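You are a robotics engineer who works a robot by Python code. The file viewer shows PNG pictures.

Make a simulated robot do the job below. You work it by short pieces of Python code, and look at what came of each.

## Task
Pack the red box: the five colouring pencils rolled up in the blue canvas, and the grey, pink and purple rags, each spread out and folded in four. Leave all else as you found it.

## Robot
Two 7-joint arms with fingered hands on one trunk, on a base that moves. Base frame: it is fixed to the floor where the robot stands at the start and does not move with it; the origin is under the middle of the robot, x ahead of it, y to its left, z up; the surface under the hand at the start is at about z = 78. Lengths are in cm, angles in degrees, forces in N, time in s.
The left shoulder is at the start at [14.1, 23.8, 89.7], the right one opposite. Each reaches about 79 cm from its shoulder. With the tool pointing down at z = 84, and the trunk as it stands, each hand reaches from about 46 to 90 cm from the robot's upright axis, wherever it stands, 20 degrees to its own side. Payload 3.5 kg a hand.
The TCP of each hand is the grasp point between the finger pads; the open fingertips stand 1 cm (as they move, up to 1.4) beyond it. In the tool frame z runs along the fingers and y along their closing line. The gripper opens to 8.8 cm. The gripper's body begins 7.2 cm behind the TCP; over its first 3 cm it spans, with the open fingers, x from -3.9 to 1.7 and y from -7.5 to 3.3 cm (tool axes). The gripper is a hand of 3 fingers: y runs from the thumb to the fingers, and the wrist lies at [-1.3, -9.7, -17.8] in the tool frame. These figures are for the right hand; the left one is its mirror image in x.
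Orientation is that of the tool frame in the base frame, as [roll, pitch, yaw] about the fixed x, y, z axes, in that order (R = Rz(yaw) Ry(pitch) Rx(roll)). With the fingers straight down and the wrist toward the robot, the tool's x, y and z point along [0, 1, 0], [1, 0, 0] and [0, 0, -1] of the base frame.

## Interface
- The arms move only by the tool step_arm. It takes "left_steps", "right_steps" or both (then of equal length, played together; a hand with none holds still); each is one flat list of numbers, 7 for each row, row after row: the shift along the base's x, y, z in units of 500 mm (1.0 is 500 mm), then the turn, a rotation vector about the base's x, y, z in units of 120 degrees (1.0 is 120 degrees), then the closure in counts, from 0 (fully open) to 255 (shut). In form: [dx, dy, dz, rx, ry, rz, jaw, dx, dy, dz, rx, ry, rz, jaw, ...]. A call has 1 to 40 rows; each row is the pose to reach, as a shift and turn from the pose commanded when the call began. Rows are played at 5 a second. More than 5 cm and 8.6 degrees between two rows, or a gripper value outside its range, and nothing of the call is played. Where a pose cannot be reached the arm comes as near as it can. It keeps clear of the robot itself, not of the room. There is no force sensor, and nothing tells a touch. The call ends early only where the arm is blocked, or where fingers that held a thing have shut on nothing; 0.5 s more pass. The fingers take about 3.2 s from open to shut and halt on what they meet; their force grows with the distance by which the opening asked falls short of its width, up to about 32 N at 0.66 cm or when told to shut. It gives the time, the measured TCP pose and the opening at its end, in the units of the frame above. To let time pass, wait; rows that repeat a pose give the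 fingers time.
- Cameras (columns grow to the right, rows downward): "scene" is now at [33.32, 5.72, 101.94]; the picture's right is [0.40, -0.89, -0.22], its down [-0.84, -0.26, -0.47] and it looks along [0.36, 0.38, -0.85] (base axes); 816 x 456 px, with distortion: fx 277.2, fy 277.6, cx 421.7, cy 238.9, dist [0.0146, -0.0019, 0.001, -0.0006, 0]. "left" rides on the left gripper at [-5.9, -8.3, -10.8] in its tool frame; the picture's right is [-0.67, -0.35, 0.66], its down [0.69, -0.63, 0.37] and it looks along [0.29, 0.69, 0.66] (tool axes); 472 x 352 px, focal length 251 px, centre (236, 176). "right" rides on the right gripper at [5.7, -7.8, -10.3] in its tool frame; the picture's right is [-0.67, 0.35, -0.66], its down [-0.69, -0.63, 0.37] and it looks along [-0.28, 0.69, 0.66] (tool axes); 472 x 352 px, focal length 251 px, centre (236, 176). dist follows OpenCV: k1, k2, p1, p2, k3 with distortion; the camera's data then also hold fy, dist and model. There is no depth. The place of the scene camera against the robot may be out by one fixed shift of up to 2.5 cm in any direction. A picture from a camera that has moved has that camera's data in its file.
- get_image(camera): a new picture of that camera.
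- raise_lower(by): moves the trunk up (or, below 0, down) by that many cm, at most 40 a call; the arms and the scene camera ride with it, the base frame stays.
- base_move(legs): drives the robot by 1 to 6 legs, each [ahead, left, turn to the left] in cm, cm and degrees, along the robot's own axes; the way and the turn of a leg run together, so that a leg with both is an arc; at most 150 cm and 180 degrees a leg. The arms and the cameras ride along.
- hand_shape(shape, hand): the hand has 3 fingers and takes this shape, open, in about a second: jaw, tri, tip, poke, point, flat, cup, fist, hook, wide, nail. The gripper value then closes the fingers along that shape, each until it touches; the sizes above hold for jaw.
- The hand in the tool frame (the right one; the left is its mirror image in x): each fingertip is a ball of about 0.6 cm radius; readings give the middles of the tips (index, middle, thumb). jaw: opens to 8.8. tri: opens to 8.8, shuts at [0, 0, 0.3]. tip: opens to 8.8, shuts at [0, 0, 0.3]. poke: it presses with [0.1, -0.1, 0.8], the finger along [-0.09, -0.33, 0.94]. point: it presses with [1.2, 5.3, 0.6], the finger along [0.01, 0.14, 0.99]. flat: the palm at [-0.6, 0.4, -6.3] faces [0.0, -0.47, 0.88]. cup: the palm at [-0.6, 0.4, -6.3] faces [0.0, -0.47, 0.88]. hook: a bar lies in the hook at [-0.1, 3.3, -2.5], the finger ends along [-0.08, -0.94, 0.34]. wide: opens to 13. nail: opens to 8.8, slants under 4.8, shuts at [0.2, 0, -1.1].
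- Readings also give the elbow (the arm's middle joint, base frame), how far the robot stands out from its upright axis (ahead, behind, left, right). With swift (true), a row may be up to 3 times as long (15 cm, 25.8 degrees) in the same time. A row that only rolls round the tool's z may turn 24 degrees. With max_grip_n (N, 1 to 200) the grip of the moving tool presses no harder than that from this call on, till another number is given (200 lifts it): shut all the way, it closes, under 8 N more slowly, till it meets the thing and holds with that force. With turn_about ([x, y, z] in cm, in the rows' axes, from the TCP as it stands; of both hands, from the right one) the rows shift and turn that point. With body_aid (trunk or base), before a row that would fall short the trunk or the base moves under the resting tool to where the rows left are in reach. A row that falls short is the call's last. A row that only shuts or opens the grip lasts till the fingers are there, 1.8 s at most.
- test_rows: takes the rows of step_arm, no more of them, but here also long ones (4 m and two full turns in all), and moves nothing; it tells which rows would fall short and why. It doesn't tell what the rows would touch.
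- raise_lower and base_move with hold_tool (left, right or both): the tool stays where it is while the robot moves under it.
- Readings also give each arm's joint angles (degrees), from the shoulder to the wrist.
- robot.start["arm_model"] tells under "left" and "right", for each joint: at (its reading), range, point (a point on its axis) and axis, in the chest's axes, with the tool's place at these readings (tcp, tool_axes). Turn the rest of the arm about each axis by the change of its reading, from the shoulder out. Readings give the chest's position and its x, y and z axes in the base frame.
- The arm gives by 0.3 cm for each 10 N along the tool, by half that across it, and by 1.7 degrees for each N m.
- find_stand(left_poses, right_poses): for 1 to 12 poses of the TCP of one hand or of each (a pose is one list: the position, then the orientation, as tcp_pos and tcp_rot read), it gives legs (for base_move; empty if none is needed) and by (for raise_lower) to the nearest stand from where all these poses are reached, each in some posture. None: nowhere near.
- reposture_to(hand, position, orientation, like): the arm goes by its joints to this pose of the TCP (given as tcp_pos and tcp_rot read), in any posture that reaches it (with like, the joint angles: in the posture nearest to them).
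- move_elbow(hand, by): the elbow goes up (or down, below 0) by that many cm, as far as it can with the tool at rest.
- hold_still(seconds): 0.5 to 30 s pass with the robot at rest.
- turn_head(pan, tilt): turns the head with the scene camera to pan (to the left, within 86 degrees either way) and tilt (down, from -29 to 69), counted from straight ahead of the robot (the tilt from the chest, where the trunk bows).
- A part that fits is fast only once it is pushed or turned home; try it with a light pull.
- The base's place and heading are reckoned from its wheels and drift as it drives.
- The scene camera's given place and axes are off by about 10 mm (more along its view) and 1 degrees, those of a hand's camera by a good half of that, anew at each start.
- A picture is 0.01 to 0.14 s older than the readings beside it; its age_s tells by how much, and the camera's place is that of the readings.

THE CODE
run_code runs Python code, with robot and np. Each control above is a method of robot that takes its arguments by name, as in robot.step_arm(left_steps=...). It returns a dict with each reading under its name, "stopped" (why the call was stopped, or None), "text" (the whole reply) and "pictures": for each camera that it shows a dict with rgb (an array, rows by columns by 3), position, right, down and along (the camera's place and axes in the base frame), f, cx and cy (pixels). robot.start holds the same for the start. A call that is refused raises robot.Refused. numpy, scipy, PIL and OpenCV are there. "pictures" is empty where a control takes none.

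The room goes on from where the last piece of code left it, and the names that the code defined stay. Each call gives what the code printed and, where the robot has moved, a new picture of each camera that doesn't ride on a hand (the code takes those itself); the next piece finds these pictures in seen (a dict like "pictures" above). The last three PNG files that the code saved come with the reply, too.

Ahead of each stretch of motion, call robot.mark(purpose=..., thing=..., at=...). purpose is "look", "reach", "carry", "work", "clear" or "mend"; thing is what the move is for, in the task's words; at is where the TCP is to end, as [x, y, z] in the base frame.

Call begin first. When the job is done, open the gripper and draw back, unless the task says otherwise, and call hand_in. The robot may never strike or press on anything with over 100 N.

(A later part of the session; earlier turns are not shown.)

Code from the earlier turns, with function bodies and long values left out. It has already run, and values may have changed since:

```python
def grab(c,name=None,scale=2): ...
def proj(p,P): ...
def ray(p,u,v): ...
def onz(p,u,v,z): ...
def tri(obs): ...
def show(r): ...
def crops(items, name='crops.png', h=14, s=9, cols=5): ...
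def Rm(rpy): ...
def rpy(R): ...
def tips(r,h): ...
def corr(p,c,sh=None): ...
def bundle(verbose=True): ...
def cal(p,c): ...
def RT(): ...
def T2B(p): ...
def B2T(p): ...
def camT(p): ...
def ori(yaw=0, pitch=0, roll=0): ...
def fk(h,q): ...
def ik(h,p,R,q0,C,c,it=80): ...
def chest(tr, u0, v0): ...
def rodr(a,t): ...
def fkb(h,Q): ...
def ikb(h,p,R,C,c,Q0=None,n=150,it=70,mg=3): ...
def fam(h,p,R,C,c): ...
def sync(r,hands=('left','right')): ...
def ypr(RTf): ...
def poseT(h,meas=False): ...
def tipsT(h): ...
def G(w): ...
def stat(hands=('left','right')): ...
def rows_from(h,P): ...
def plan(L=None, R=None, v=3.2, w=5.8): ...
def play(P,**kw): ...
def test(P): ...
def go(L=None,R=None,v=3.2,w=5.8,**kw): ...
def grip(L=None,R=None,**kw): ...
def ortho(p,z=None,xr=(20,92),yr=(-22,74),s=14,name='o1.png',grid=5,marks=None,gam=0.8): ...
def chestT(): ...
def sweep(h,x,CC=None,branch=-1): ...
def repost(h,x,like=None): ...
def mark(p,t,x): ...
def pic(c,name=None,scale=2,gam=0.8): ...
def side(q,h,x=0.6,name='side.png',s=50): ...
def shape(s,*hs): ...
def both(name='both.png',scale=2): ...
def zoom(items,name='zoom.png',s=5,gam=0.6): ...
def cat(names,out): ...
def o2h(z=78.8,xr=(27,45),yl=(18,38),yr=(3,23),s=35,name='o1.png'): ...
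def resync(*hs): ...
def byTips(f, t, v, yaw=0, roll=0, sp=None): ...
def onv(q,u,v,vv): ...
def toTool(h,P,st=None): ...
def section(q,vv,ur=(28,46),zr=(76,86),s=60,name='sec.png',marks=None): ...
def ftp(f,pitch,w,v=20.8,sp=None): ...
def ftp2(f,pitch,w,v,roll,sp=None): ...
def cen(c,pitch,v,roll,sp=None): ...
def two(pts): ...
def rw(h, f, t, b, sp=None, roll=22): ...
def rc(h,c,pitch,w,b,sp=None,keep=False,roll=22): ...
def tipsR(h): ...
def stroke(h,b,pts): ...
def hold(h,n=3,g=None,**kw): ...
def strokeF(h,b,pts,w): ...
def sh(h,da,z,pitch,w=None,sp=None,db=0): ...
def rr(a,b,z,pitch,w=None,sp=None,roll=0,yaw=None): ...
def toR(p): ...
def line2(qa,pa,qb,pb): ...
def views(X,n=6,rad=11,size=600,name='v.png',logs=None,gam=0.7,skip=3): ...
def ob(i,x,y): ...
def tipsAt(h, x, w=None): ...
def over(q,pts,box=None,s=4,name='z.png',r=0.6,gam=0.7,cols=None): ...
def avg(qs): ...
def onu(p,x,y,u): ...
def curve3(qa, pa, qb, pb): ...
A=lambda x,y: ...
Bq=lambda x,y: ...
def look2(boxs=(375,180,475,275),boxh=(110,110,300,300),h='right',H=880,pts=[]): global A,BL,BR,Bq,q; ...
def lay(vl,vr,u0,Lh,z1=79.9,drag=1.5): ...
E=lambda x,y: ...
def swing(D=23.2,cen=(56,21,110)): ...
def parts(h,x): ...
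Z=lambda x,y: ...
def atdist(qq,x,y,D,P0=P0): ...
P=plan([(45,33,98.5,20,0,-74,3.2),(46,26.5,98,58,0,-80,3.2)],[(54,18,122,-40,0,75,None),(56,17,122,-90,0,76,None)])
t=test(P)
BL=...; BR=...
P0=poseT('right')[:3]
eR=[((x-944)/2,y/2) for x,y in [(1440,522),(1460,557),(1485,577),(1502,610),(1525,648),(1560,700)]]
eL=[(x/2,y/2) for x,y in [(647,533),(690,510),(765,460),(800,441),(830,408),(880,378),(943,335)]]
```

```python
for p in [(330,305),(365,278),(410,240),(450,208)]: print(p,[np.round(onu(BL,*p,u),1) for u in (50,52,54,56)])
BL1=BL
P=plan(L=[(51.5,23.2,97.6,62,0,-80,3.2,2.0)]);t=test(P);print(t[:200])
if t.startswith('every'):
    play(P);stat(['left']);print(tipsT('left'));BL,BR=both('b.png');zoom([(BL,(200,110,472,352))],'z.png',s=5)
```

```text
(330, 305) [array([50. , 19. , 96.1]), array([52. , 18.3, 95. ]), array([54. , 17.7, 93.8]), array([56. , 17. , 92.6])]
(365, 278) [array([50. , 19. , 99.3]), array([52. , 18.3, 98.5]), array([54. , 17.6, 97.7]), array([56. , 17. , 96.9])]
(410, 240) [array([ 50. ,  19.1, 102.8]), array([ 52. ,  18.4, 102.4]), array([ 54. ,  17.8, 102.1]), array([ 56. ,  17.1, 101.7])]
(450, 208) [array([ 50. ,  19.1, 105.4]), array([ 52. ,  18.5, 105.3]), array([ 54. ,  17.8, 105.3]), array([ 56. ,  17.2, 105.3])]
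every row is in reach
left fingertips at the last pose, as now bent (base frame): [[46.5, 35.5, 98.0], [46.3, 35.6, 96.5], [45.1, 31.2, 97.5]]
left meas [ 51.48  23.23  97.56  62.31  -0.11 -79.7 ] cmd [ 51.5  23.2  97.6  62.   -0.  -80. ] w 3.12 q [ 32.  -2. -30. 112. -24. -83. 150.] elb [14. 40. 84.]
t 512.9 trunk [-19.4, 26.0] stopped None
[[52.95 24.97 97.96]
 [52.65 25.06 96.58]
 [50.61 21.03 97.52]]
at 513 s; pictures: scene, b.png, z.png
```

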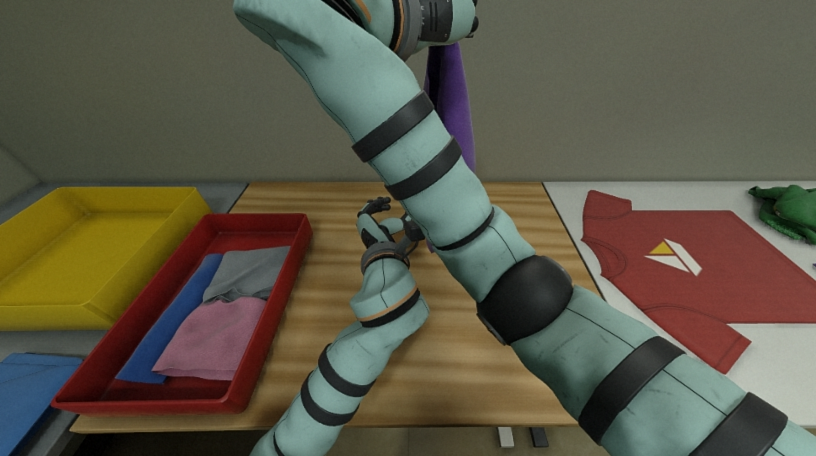

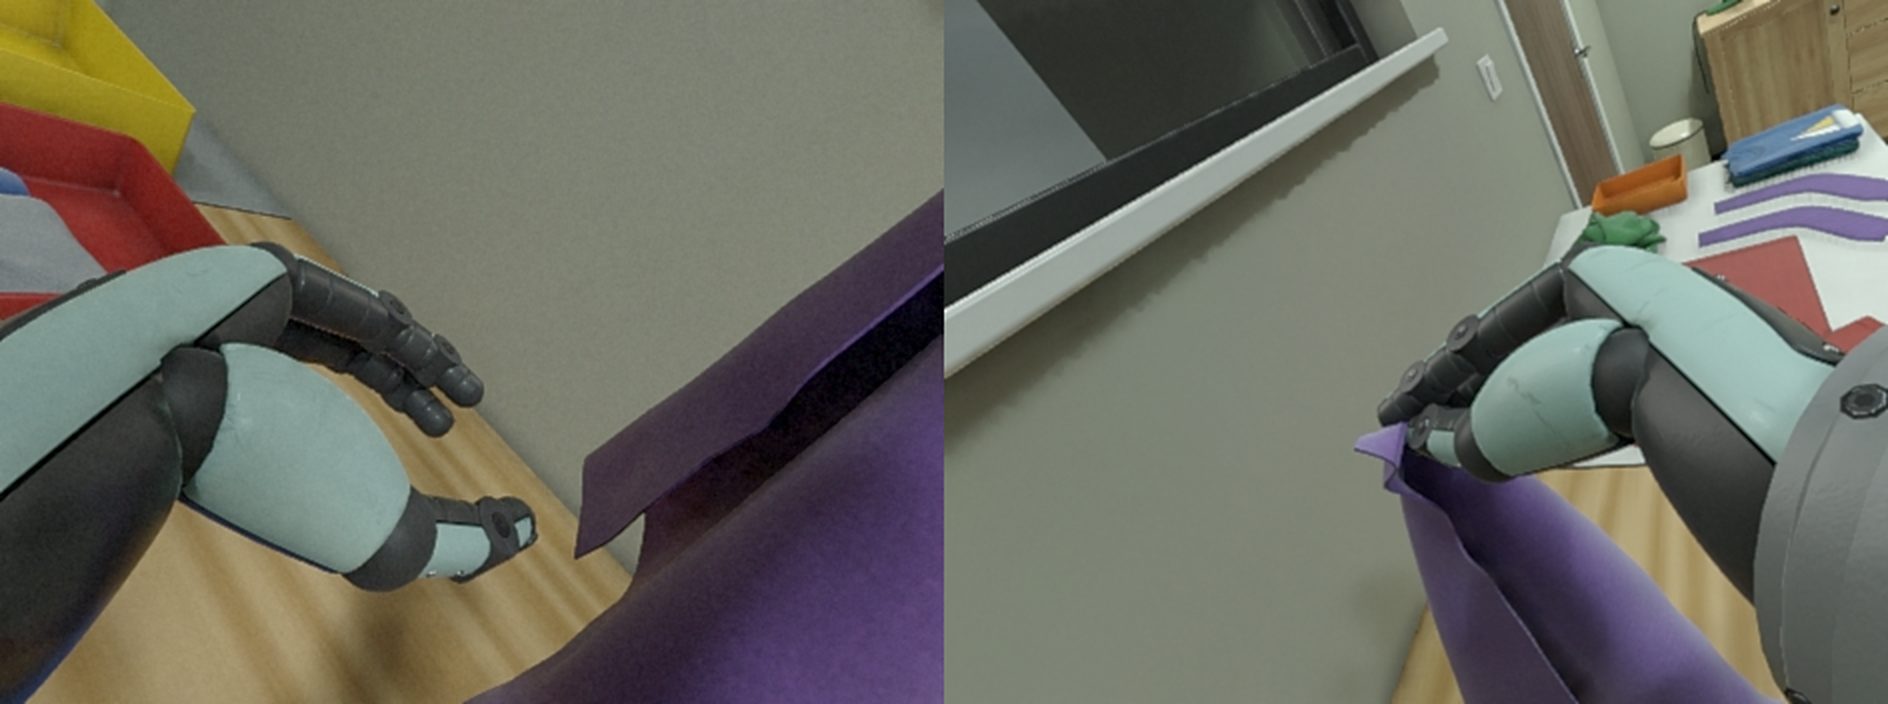

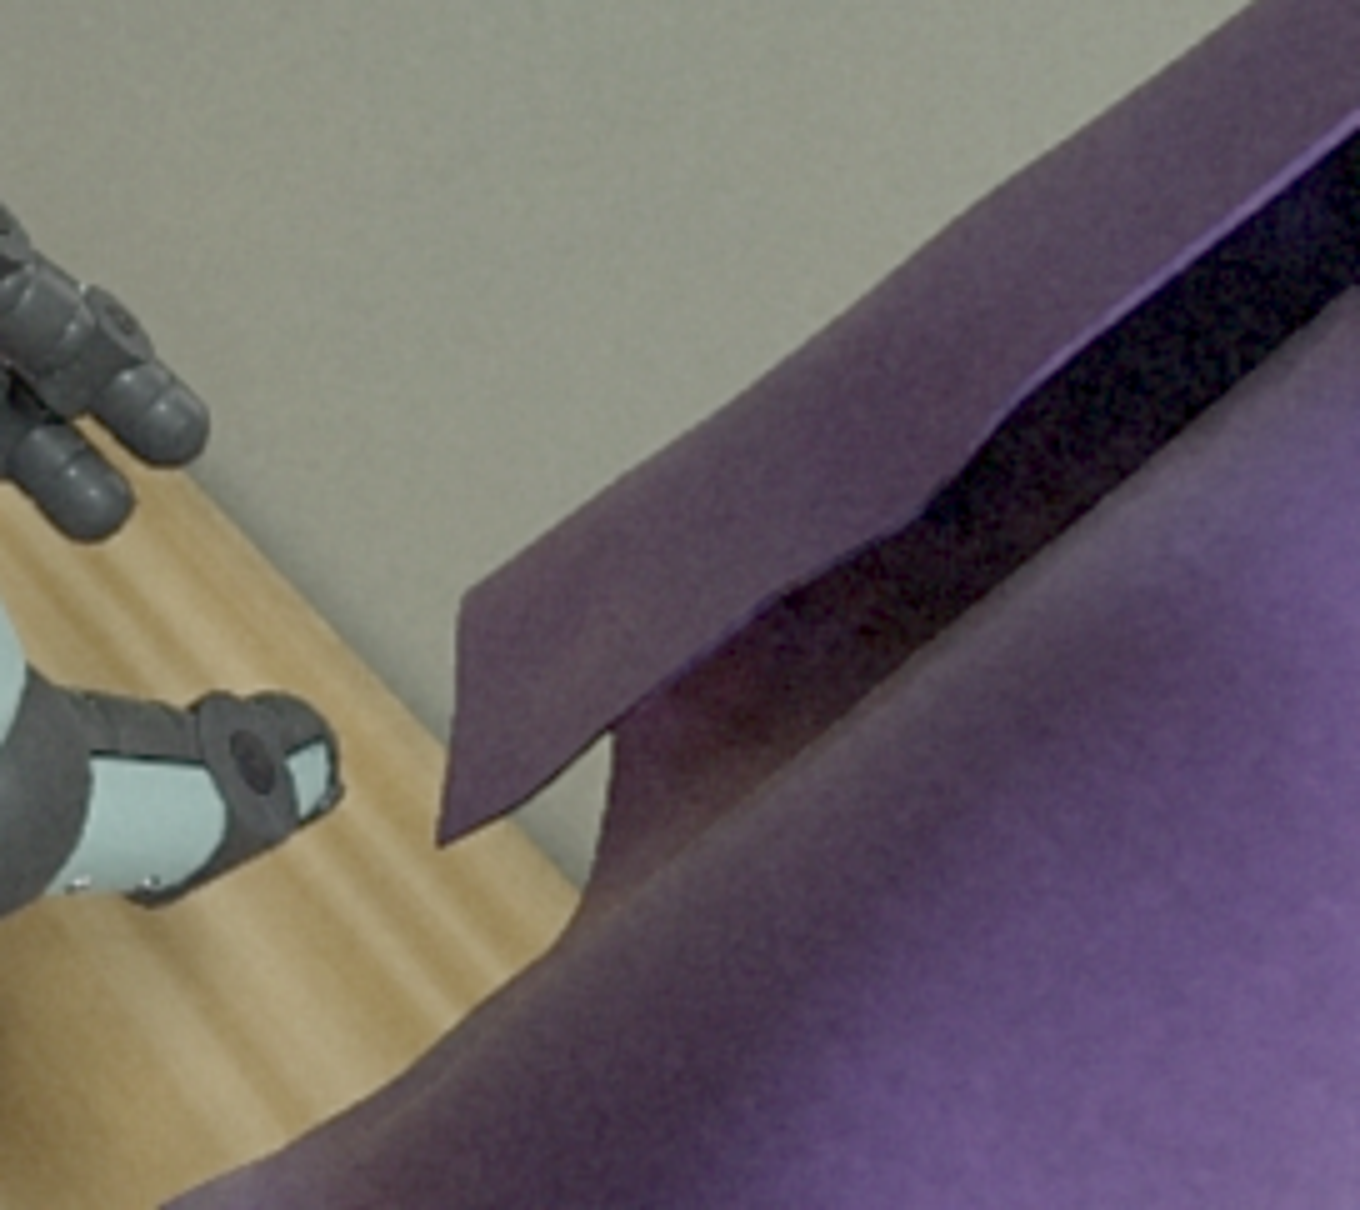

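```python
Z=lambda x,y:(200+x/5,110+y/5);Z1=lambda x,y:(240+x/4.3,130+y/4.3)
print('corner',tri([(BL1,*Z1(358,589)),(BL,*Z(438,849))]))
print('tube',tri([(BL1,*Z1(353,425)),(BL,*Z(462,596))]))
print('kink',tri([(BL1,*Z1(680,395)),(BL,*Z(910,522))]))
print('kink2',tri([(BL1,*Z1(600,433)),(BL,*Z(785,590))]))
print('lobe',line2(BL,[Z(650,870),Z(850,720),Z(1050,550)],BL1,[Z1(400,760),Z1(750,470)]).round(1))
print(BL1['position'],BL['position'])
```

```text
corner (array([57.67, 19.05, 93.83]), [0.416456192278682, 0.41645619227869796])
tube (array([61.53, 21.43, 95.38]), [0.22639976015659863, 0.22639976015660868])
kink (array([ 61.12,  17.31, 101.49]), [0.06692039701541726, 0.06692039701540138])
kink2 (array([60.58, 17.87, 99.68]), [0.07273138942885493, 0.072731389428864])
lobe [[ 55.3  17.1  97.1]
 [ 56.9  16.6  99.9]
 [ 57.2  16.6 103. ]]
[ 33.49  24.45 105.75] [ 39.19  20.29 105.31]
at 513 s; pictures: none, as the robot has not moved
```

```python
def tcp_for_thumb(h,th,yaw,pitch,roll,w):
    x=(0,0,0,yaw,pitch,roll,w);return tuple(np.round(np.array(th)-tipsAt(h,x)[2],2))+(yaw,pitch,roll,w)
x=tcp_for_thumb('left',(53.2,19.0,96.4),50,0,-80,4.2);print(x,np.round(tipsAt('left',x),1))
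P=plan(L=[x+(1.2,)]);t=test(P);print(t[:100])
if t.startswith('every'):
    play(P);stat(['left']);print(tipsT('left'));BL2=BL;BL,BR=both('b.png');zoom([(BL,(170,110,442,352))],'z.png',s=5)
```

```text
(np.float64(54.78), np.float64(21.26), np.float64(96.44), 50, 0, -80, 4.2) [[56.8 23.1 96.9]
 [56.6 23.3 95.5]
 [53.2 19.  96.4]]
every row is in reach
left fingertips at the last pose, as now bent (base frame): [[50.5, 34.0, 96.9
left meas [ 54.8   21.31  96.46  50.3   -0.   -80.  ] cmd [ 54.78  21.26  96.44  50.    -0.   -80.  ] w 3.98 q [ 37.   6. -29. 106. -14. -70. 147.] elb [17. 43. 85.]
t 514.3 trunk [-19.4, 26.0] stopped None
[[56.87 23.03 96.88]
 [56.7  23.27 95.49]
 [53.23 19.15 96.26]]
at 514 s; pictures: scene, b.png, z.png
```

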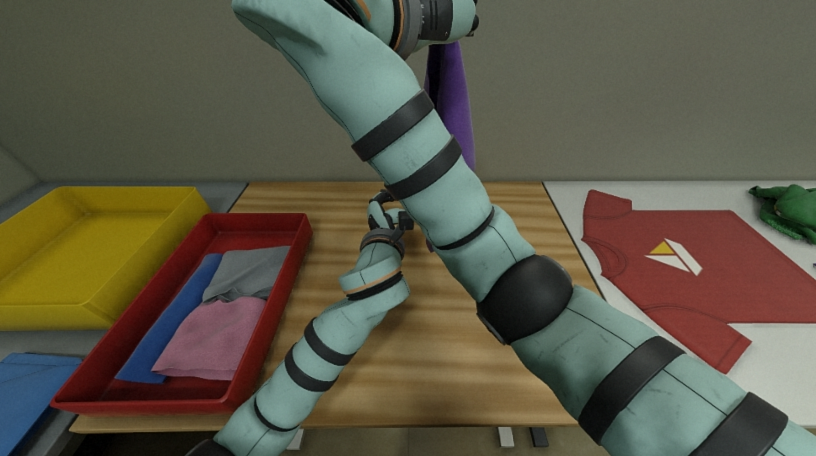

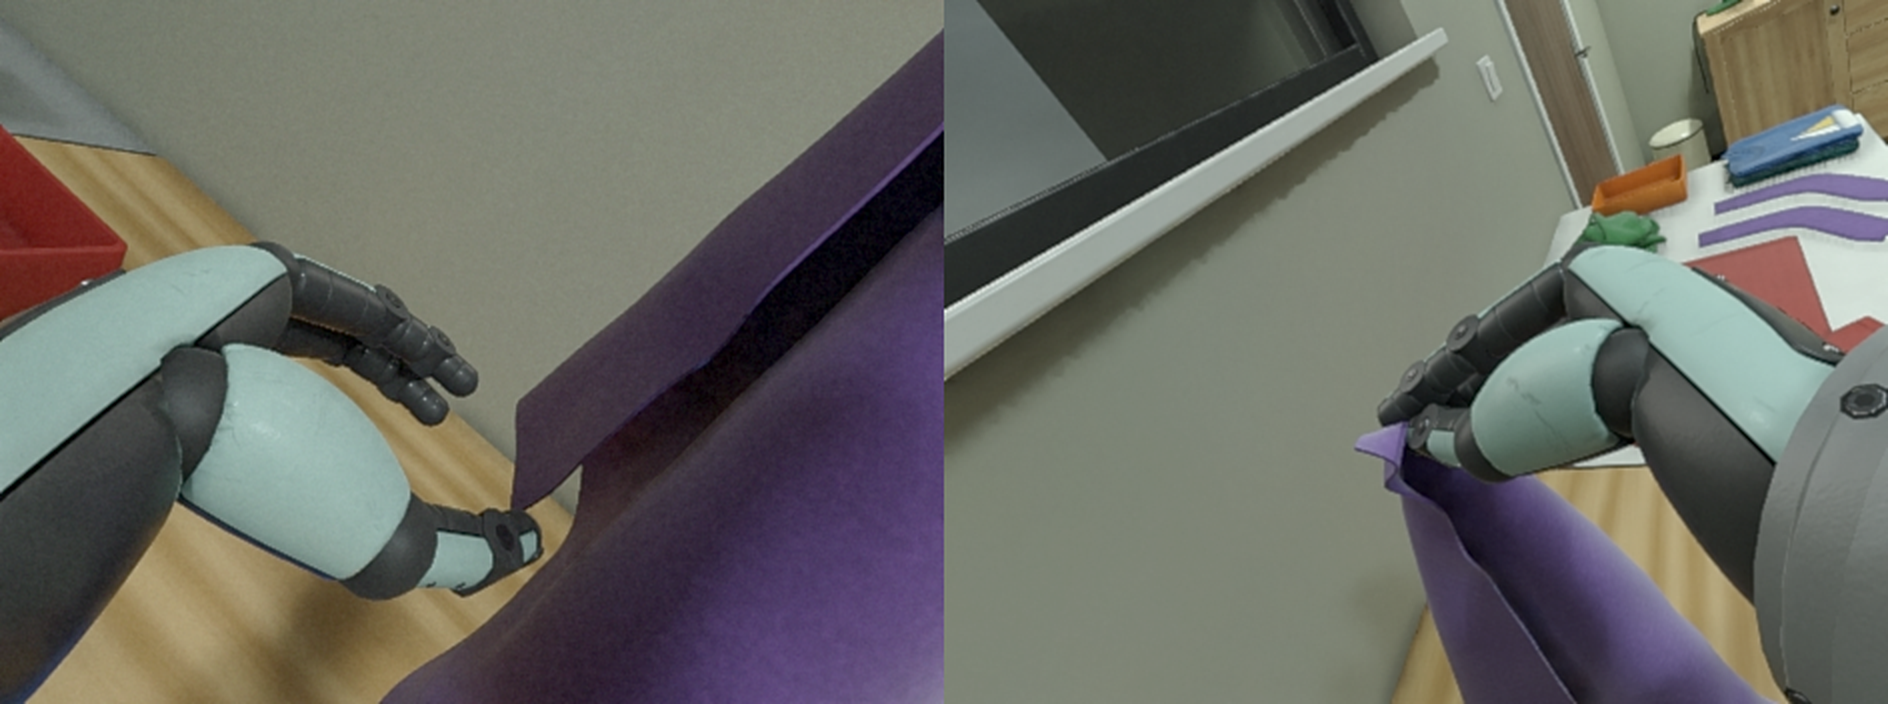

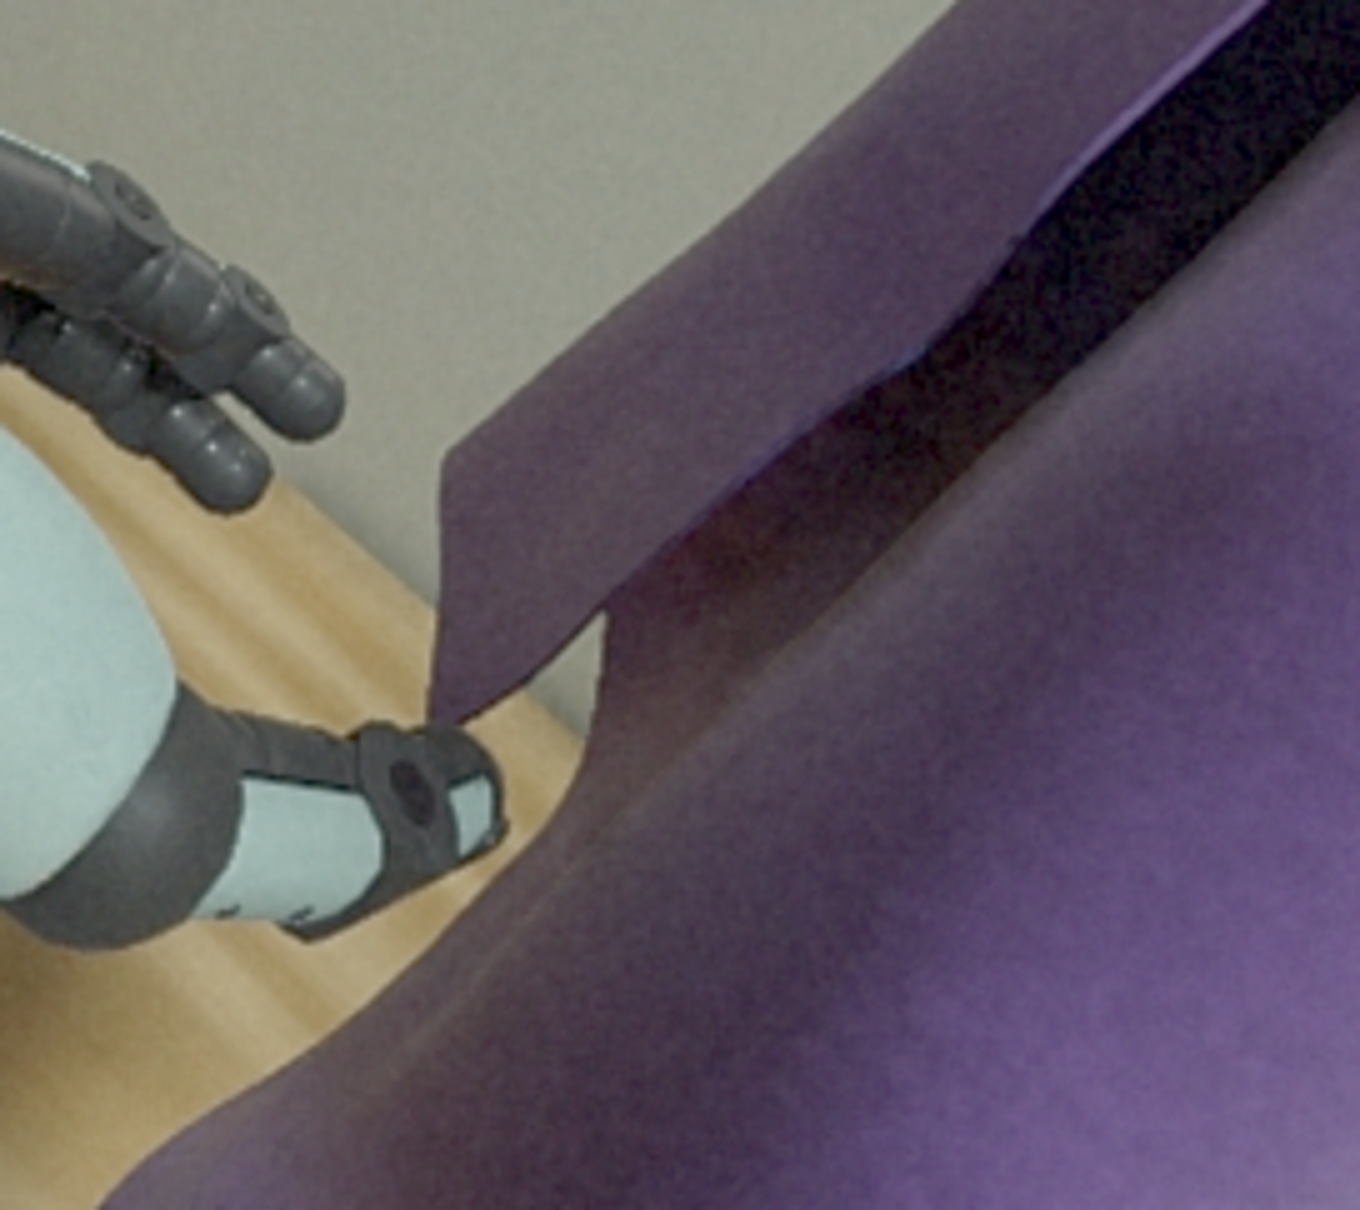

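```python
Z3=lambda x,y:(170+x/5,110+y/5)
print('corner',tri([(BL1,*Z1(358,589)),(BL2,*Z(438,849)),(BL,*Z3(425,738))]), tri([(BL2,*Z(438,849)),(BL,*Z3(425,738))]))
print('tube',tri([(BL1,*Z1(353,425)),(BL2,*Z(462,596)),(BL,*Z3(443,455))]))
print('kink',tri([(BL1,*Z1(680,395)),(BL2,*Z(910,522)),(BL,*Z3(925,357))]))
print('edge',[np.round(onu(BL,*Z3(*p),u),1) for p in [(540,668),(605,605)] for u in (56,57,58)])
print('wall',[np.round(onu(BL,*Z3(*p),u),1) for p in [(590,740),(540,835)] for u in (57,59,61,63)])
print(BL['position'])
```

```text
corner (array([56.92, 19.12, 94.17]), [0.49925600366451345, 0.34811501305949855, 0.16755286977710848]) (array([59.89, 18.59, 92.01]), [0.06097907557292536, 0.060979075572934846])
tube (array([61.52, 21.41, 95.36]), [0.25416903824858833, 0.1988213967742064, 0.05687230732360103])
kink (array([ 60.84,  17.28, 101.54]), [0.11643566050367664, 0.1042280025137676, 0.17269530044812295])
edge [array([56. , 18.7, 96.5]), array([57. , 18.6, 95.9]), array([58. , 18.4, 95.4]), array([56. , 18.7, 97.7]), array([57. , 18.5, 97.2]), array([58. , 18.4, 96.8])]
wall [array([57. , 17.5, 95.6]), array([59. , 17. , 94.5]), array([61. , 16.5, 93.3]), array([63. , 16. , 92.2]), array([57., 17., 94.]), array([59. , 16.5, 92.6]), array([61. , 16. , 91.3]), array([63. , 15.4, 89.9])]
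[ 42.09  20.99 104.16]
at 514 s; pictures: none, as the robot has not moved
```

```python
x1=tcp_for_thumb('left',(54.6,18.1,96.4),50,0,-80,5.4);x2=tcp_for_thumb('left',(57.8,17.75,96.4),50,0,-80,5.4);print(np.round(tipsAt('left',x2),1))
P=plan(L=[x1+(0.9,),x2+(0.8,)]);t=test(P);print(t[:100])
if t.startswith('every'):
    play(P);stat(['left']);print(tipsT('left'));BL3=BL;BL,BR=both('b.png');zoom([(BL,(170,110,442,352))],'z.png',s=5)
```

```text
[[62.2 22.8 96.9]
 [62.  22.9 95.5]
 [57.8 17.7 96.4]]
every row is in reach
left fingertips at the last pose, as now bent (base frame): [[55.8, 34.7, 96.9
left meas [ 59.77  20.49  96.35  50.4   -0.   -80.  ] cmd [ 59.76  20.47  96.44  50.    -0.   -80.  ] w 5.42 q [ 45.   6. -27.  94. -14. -65. 149.] elb [20. 42. 87.]
t 516.0 trunk [-19.4, 26.0] stopped None
[[62.24 22.75 96.82]
 [62.   22.85 95.28]
 [57.95 17.7  96.27]]
at 516 s; pictures: scene, b.png, z.png
```

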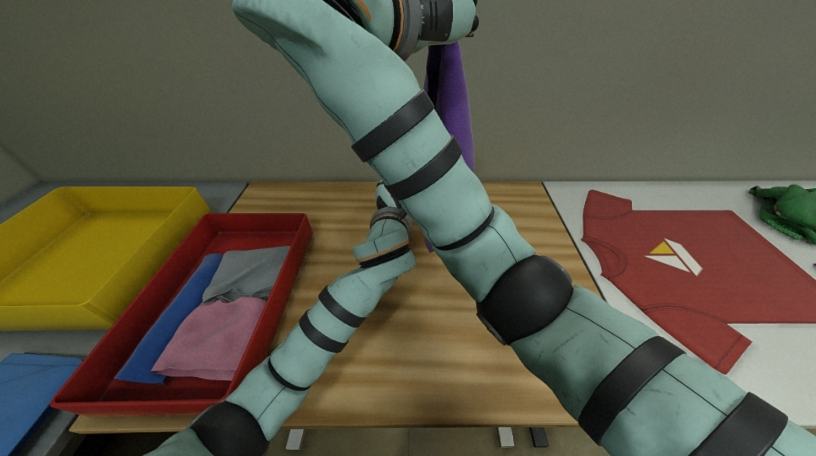

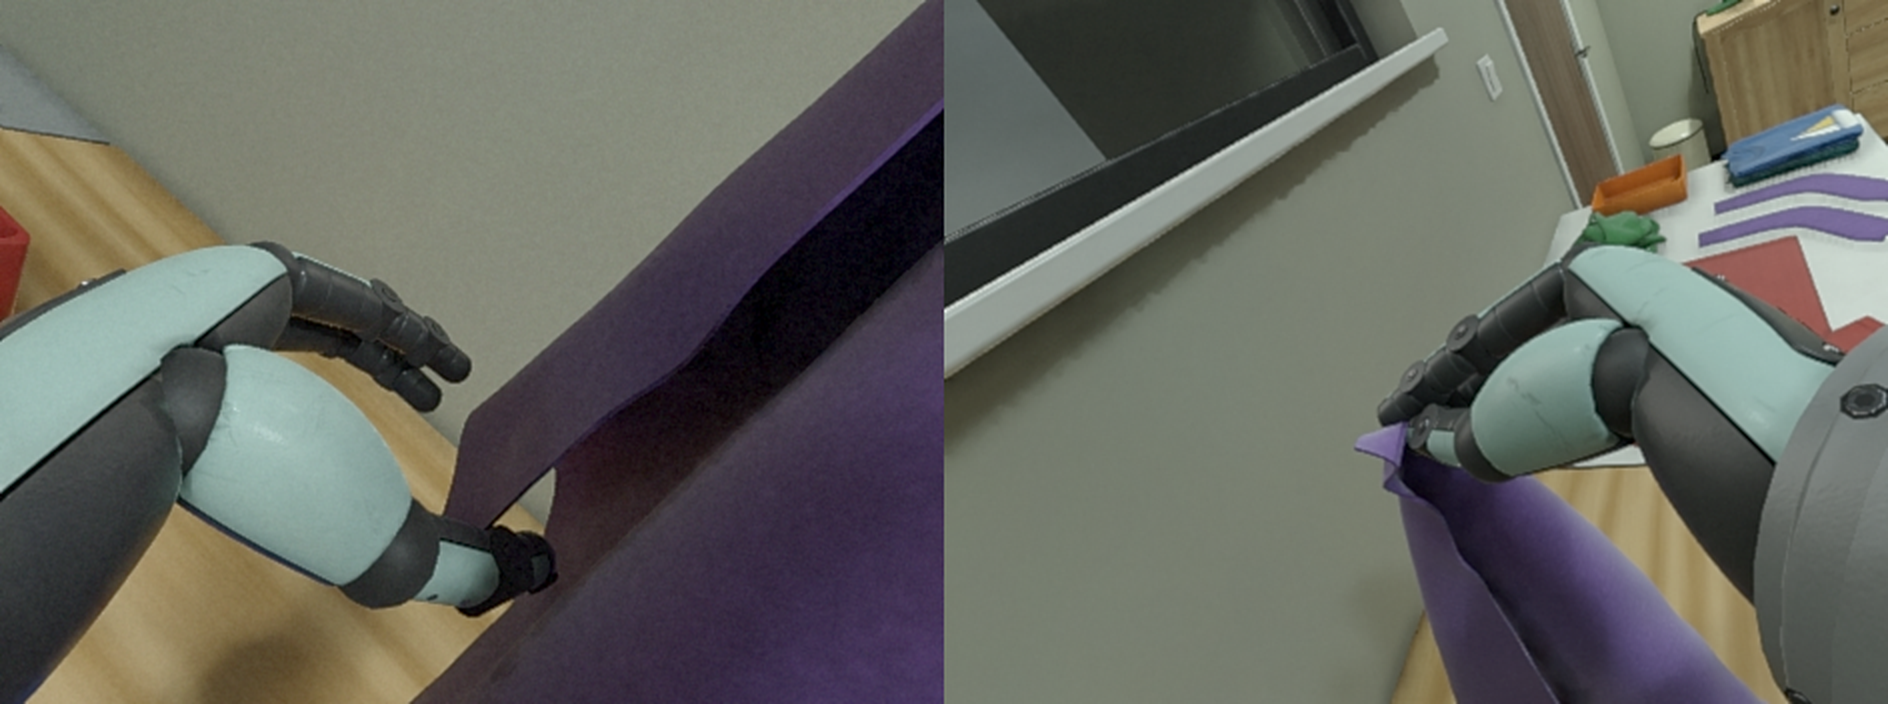

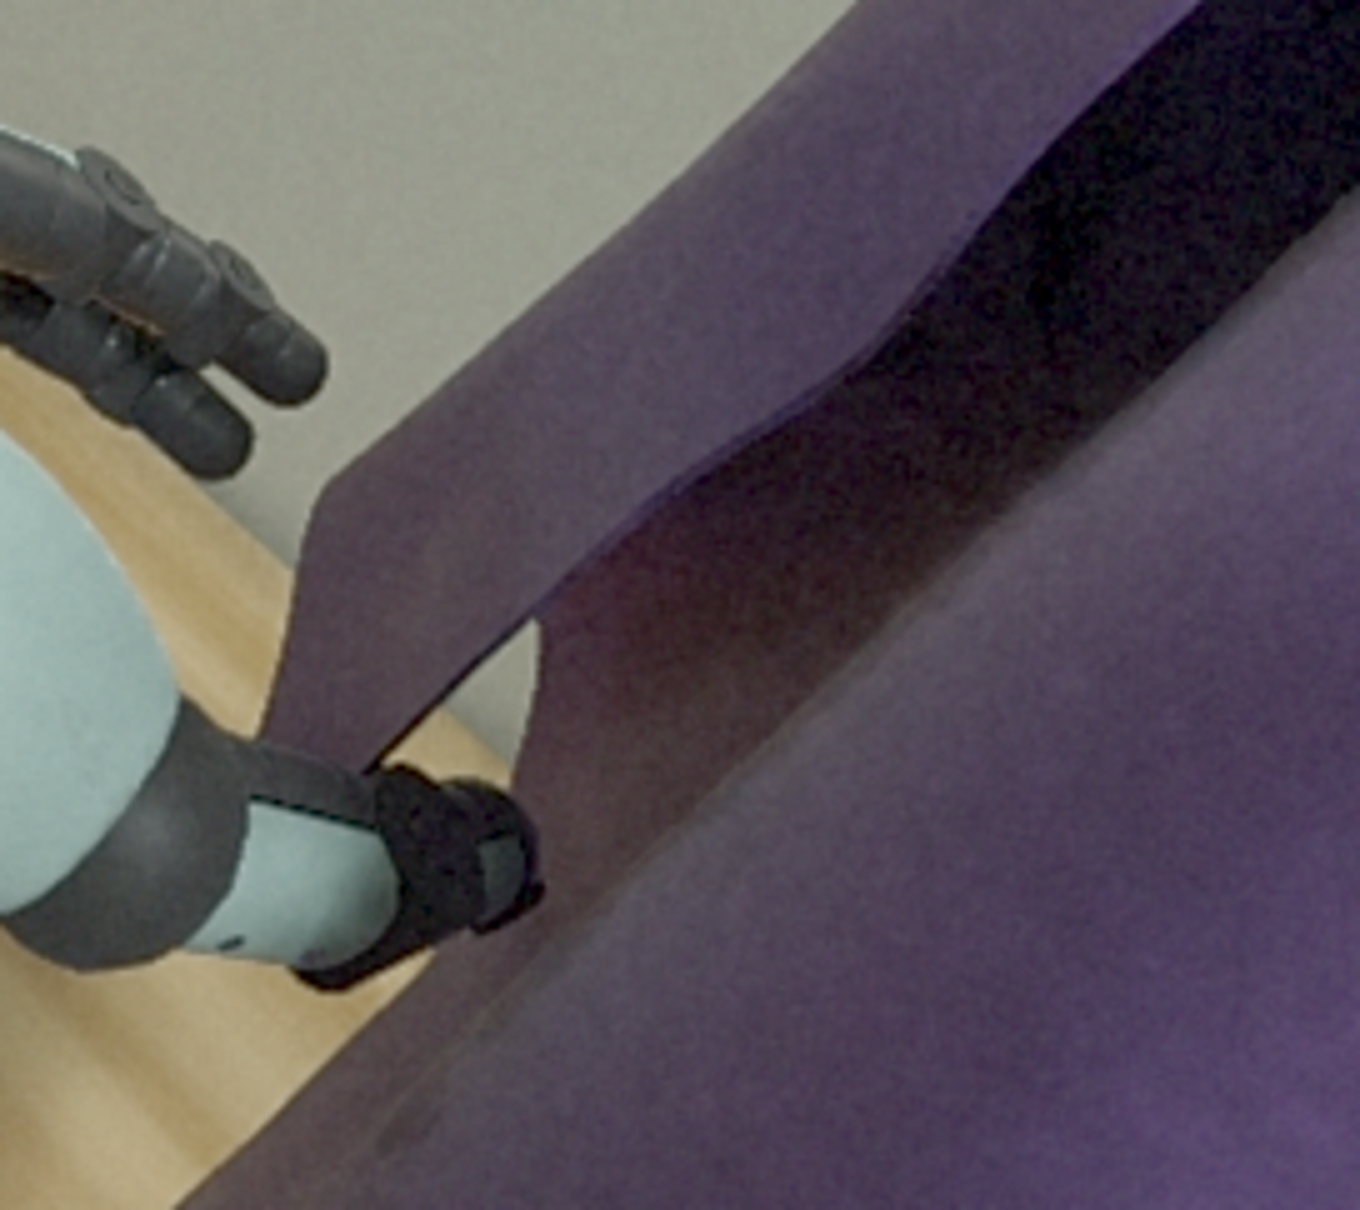

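```python
print('kink',tri([(BL3,*Z3(925,357)),(BL,*Z3(855,368))]),tri([(BL2,*Z(910,522)),(BL3,*Z3(925,357)),(BL,*Z3(855,368))]))
print('tube',tri([(BL3,*Z3(443,455)),(BL,*Z3(325,487))]))
e4=[Z3(*p) for p in [(378,765),(455,690),(535,615),(670,490),(855,368),(1000,195),(1195,0)]]
eR=[((x-944)/2,y/2) for x,y in [(1440,522),(1460,557),(1485,577),(1502,610),(1525,648),(1560,700)]]
print(curve3(BR,eR,BL,e4+[(472,54)]))
e3=[Z3(*p) for p in [(425,738),(540,668),(605,605),(700,520),(830,412),(925,357)]]
print(curve3(BL,e4[:4],BL3,e3))
print(curve3(BL,e4[:4],BL1,[Z1(*p) for p in [(358,589),(410,565),(455,538),(600,433),(680,395)]]))
print('edge ray',[np.round(onu(BL,*e4[0],u),1) for u in (55,56,57,58)],[np.round(onu(BL,*e4[1],u),1) for u in (55,56,57,58)])
print('bottom ray',[np.round(onu(BL,*Z3(265,730),u),1) for u in (57,58,59,60)])
```

```text
kink (array([ 53.75,  18.77, 102.69]), [0.2518284707996837, 0.25182847079967025]) (array([ 58.95,  17.72, 101.89]), [0.11719704856439628, 0.23788162351455336, 0.3335792565336828])
tube (array([66.14, 21.62, 93.33]), [0.18118398772766336, 0.18118398772766145])
[[], [], [], [], [], [array([ 56.4,  18.5, 106.2])]]
[[], [], [], []]
[[array([58.3, 18.8, 95.7])], [array([57.2, 18.9, 97.7])], [array([56.9, 18.9, 99. ])], [array([ 56.6,  18.8, 100.7])]]
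edge ray [array([55. , 19.2, 98.2]), array([56. , 19.1, 97.4]), array([57. , 19. , 96.7]), array([58. , 18.9, 95.9])] [array([55. , 19.2, 99.1]), array([56. , 19.1, 98.5]), array([57. , 18.9, 97.8]), array([58. , 18.8, 97.2])]
bottom ray [array([57. , 20. , 96.1]), array([58. , 20. , 95.3]), array([59. , 20. , 94.5]), array([60. , 19.9, 93.7])]
at 516 s; pictures: none, as the robot has not moved
```

```python
x1=tcp_for_thumb('left',(59.6,18.0,96.3),52,0,-80,5.0);x2=tcp_for_thumb('left',(59.7,18.6,96.3),60,0,-80,2.6);print(x2,np.round(tipsAt('left',x2),1))
P=plan(L=[x1+(0.8,),x2+(0.6,)]);t=test(P);print(t[:100])
if t.startswith('every'):
    play(P);stat(['left']);print(tipsT('left'));BL4=BL;BL,BR=both('b.png');zoom([(BL,(150,110,422,352))],'z.png',s=5)
```

```text
(np.float64(60.46), np.float64(20.41), np.float64(96.34), 60, 0, -80, 2.6) [[61.7 21.9 96.8]
 [61.5 22.  95.4]
 [59.7 18.6 96.3]]
every row is in reach
left fingertips at the last pose, as now bent (base frame): [[56.3, 35.7, 96.8
left meas [ 60.45  20.44  96.28  60.12  -0.19 -79.8 ] cmd [ 60.46  20.41  96.34  60.    -0.   -80.  ] w 2.46 q [ 46.  -2. -25.  89. -25. -71. 155.] elb [20. 38. 88.]
t 517.7 trunk [-19.4, 26.0] stopped None
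[[61.37 21.53 96.69]
 [61.46 21.98 95.29]
 [59.87 19.58 96.33]]
at 518 s; pictures: scene, b.png, z.png
```

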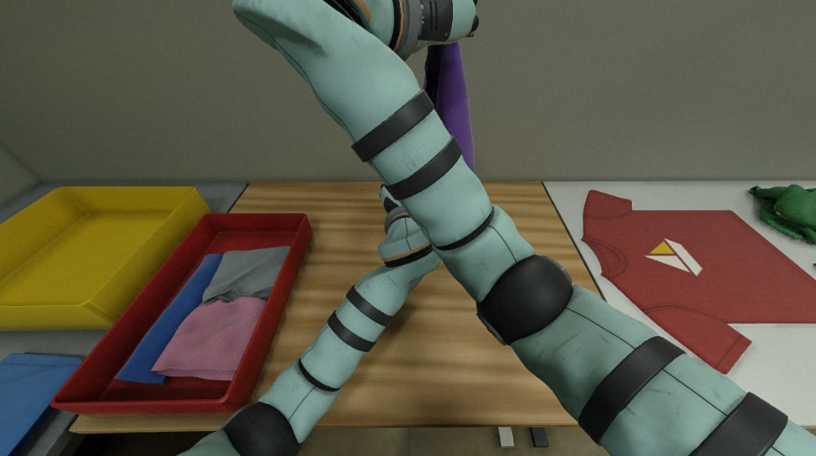

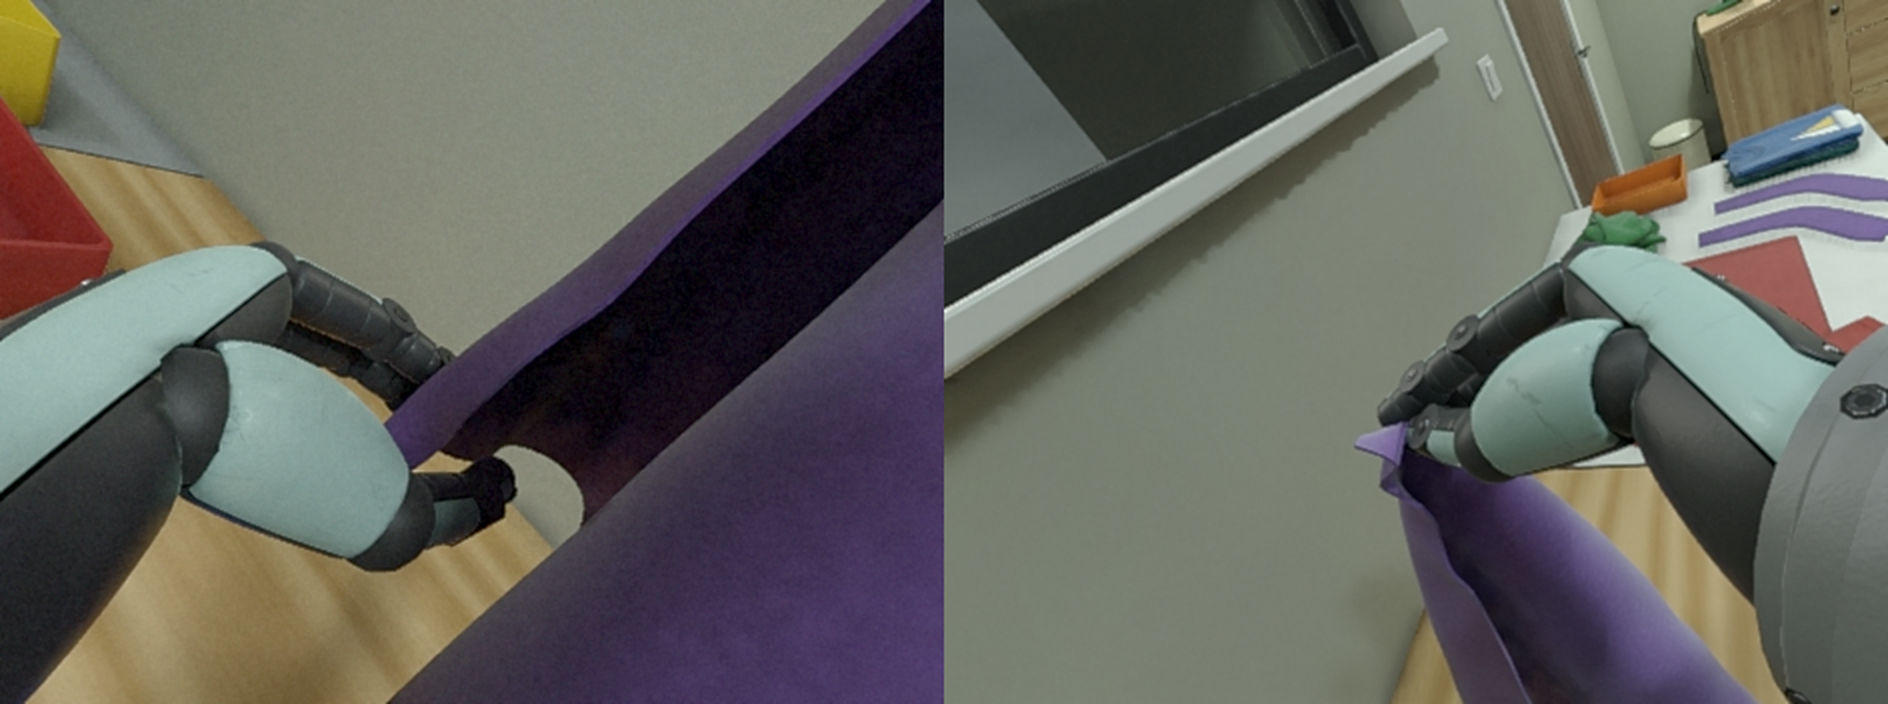

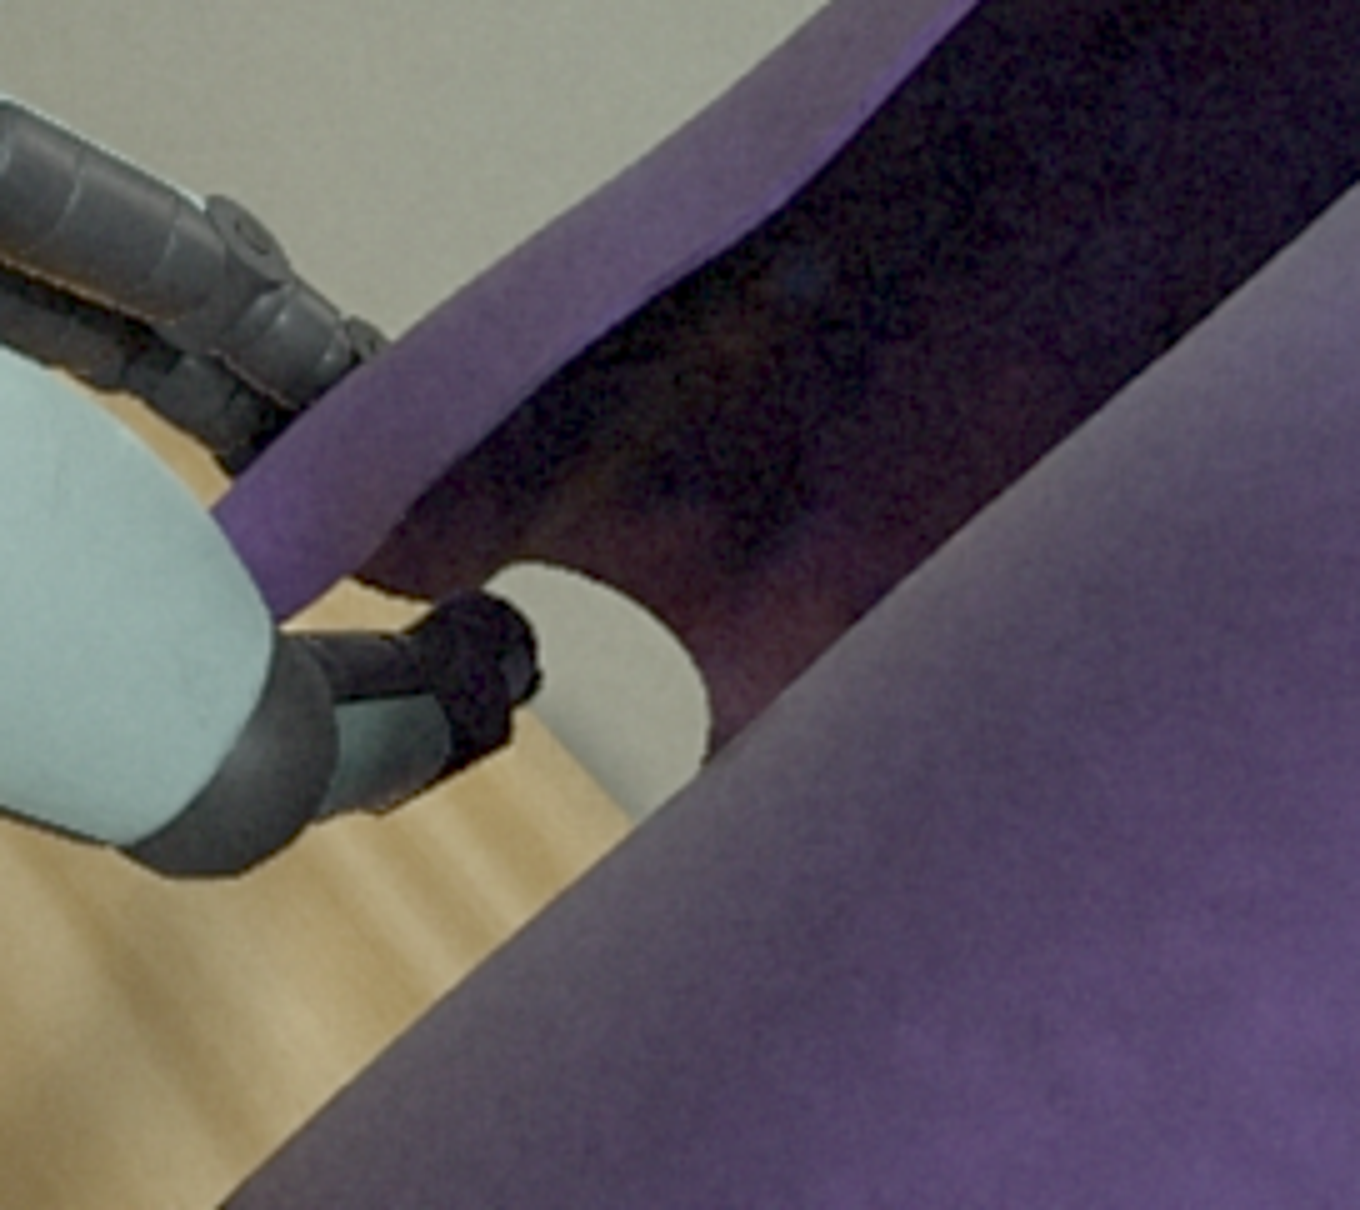

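```python
Z5=lambda x,y:(150+x/5,110+y/5)
for p in [(345,575),(390,595),(430,602),(520,562)]: print(p,[np.round(onu(BL,*Z5(*p),u),1) for u in (58,59.5,61,62.5)])
for p in [(280,620),(345,575),(420,495)]: print('edge',p,[np.round(onu(BL,*Z5(*p),u),1) for u in (55.5,56.5,57.5)])
print(BL['position'])
over(BL,list(tipsAt('left',list(poseT('left'))+[0])),(150,150,330,300),7,'z.png',gam=.45)
```

```text
(345, 575) [array([58. , 20.7, 96.9]), array([59.5, 21.1, 95.8]), array([61. , 21.5, 94.8]), array([62.5, 21.9, 93.7])]
(390, 595) [array([58. , 20.2, 97.1]), array([59.5, 20.5, 96.1]), array([61. , 20.9, 95.1]), array([62.5, 21.2, 94. ])]
(430, 602) [array([58. , 19.9, 97.4]), array([59.5, 20.1, 96.4]), array([61. , 20.4, 95.4]), array([62.5, 20.7, 94.4])]
(520, 562) [array([58. , 19.5, 98.4]), array([59.5, 19.7, 97.6]), array([61. , 19.9, 96.7]), array([62.5, 20.1, 95.9])]
edge (280, 620) [array([55.5, 20.2, 98. ]), array([56.5, 20.5, 97.2]), array([57.5, 20.8, 96.4])]
edge (345, 575) [array([55.5, 20. , 98.7]), array([56.5, 20.3, 98. ]), array([57.5, 20.5, 97.3])]
edge (420, 495) [array([55.5, 19.9, 99.6]), array([56.5, 20.2, 99. ]), array([57.5, 20.4, 98.5])]
[ 48.02  17.99 104.03]
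at 518 s; pictures: z.png
```

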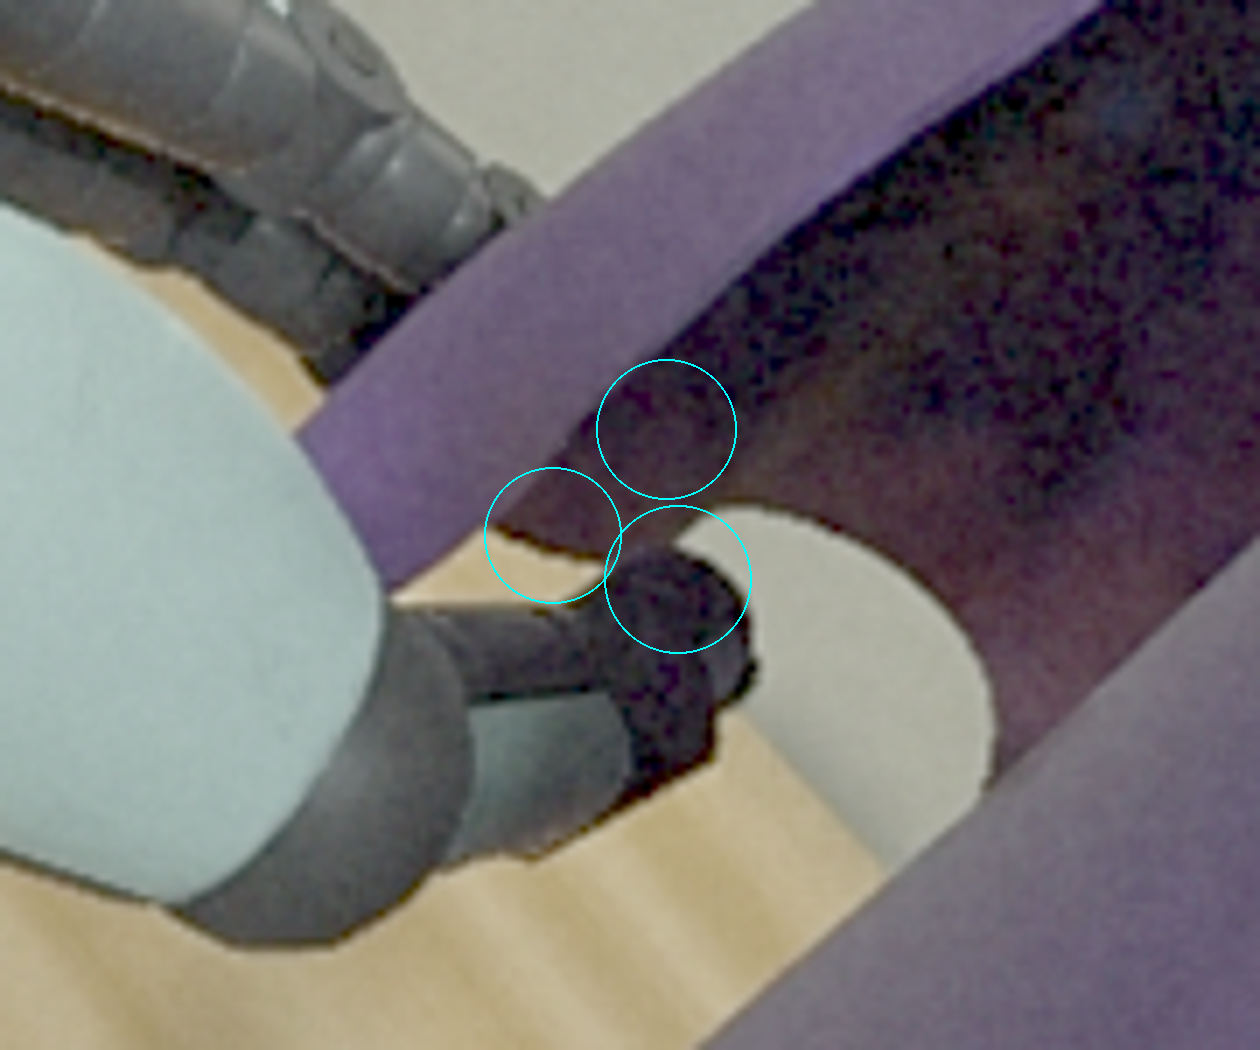

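```python
go(L=[(59.1,20.6,96.6,60,0,-80,None,0.7)])
grip(L=0,max_grip_n=20)
stat();print(tipsT('left'));BL,BR=both('b.png');zoom([(BL,(150,110,422,352))],'z.png',s=5,gam=.5)
print(np.linalg.norm(poseT('left')[:3]-poseT('right')[:3]))
```

```text
left meas [ 59.11  20.66  96.62  60.12  -0.19 -79.8 ] cmd [ 59.1  20.6  96.6  60.   -0.  -80. ] w 0.0 q [ 44.  -2. -25.  92. -25. -73. 154.] elb [19. 38. 87.]
right meas [ 55.99  16.94 122.03 -90.19   0.1   75.8 ] cmd [ 56.  17. 122. -90.  -0.  76.] w 0.0 q [  86.   -8.  -15.   81.   -2. -138.  173.] elb [ 29.   9. 104.]
t 522.4 trunk [-19.4, 26.0] stopped None
[[59.59 20.65 97.1 ]
 [59.36 20.48 95.73]
 [59.07 19.95 96.52]]
25.84047213190967
at 523 s; pictures: scene, b.png, z.png
```

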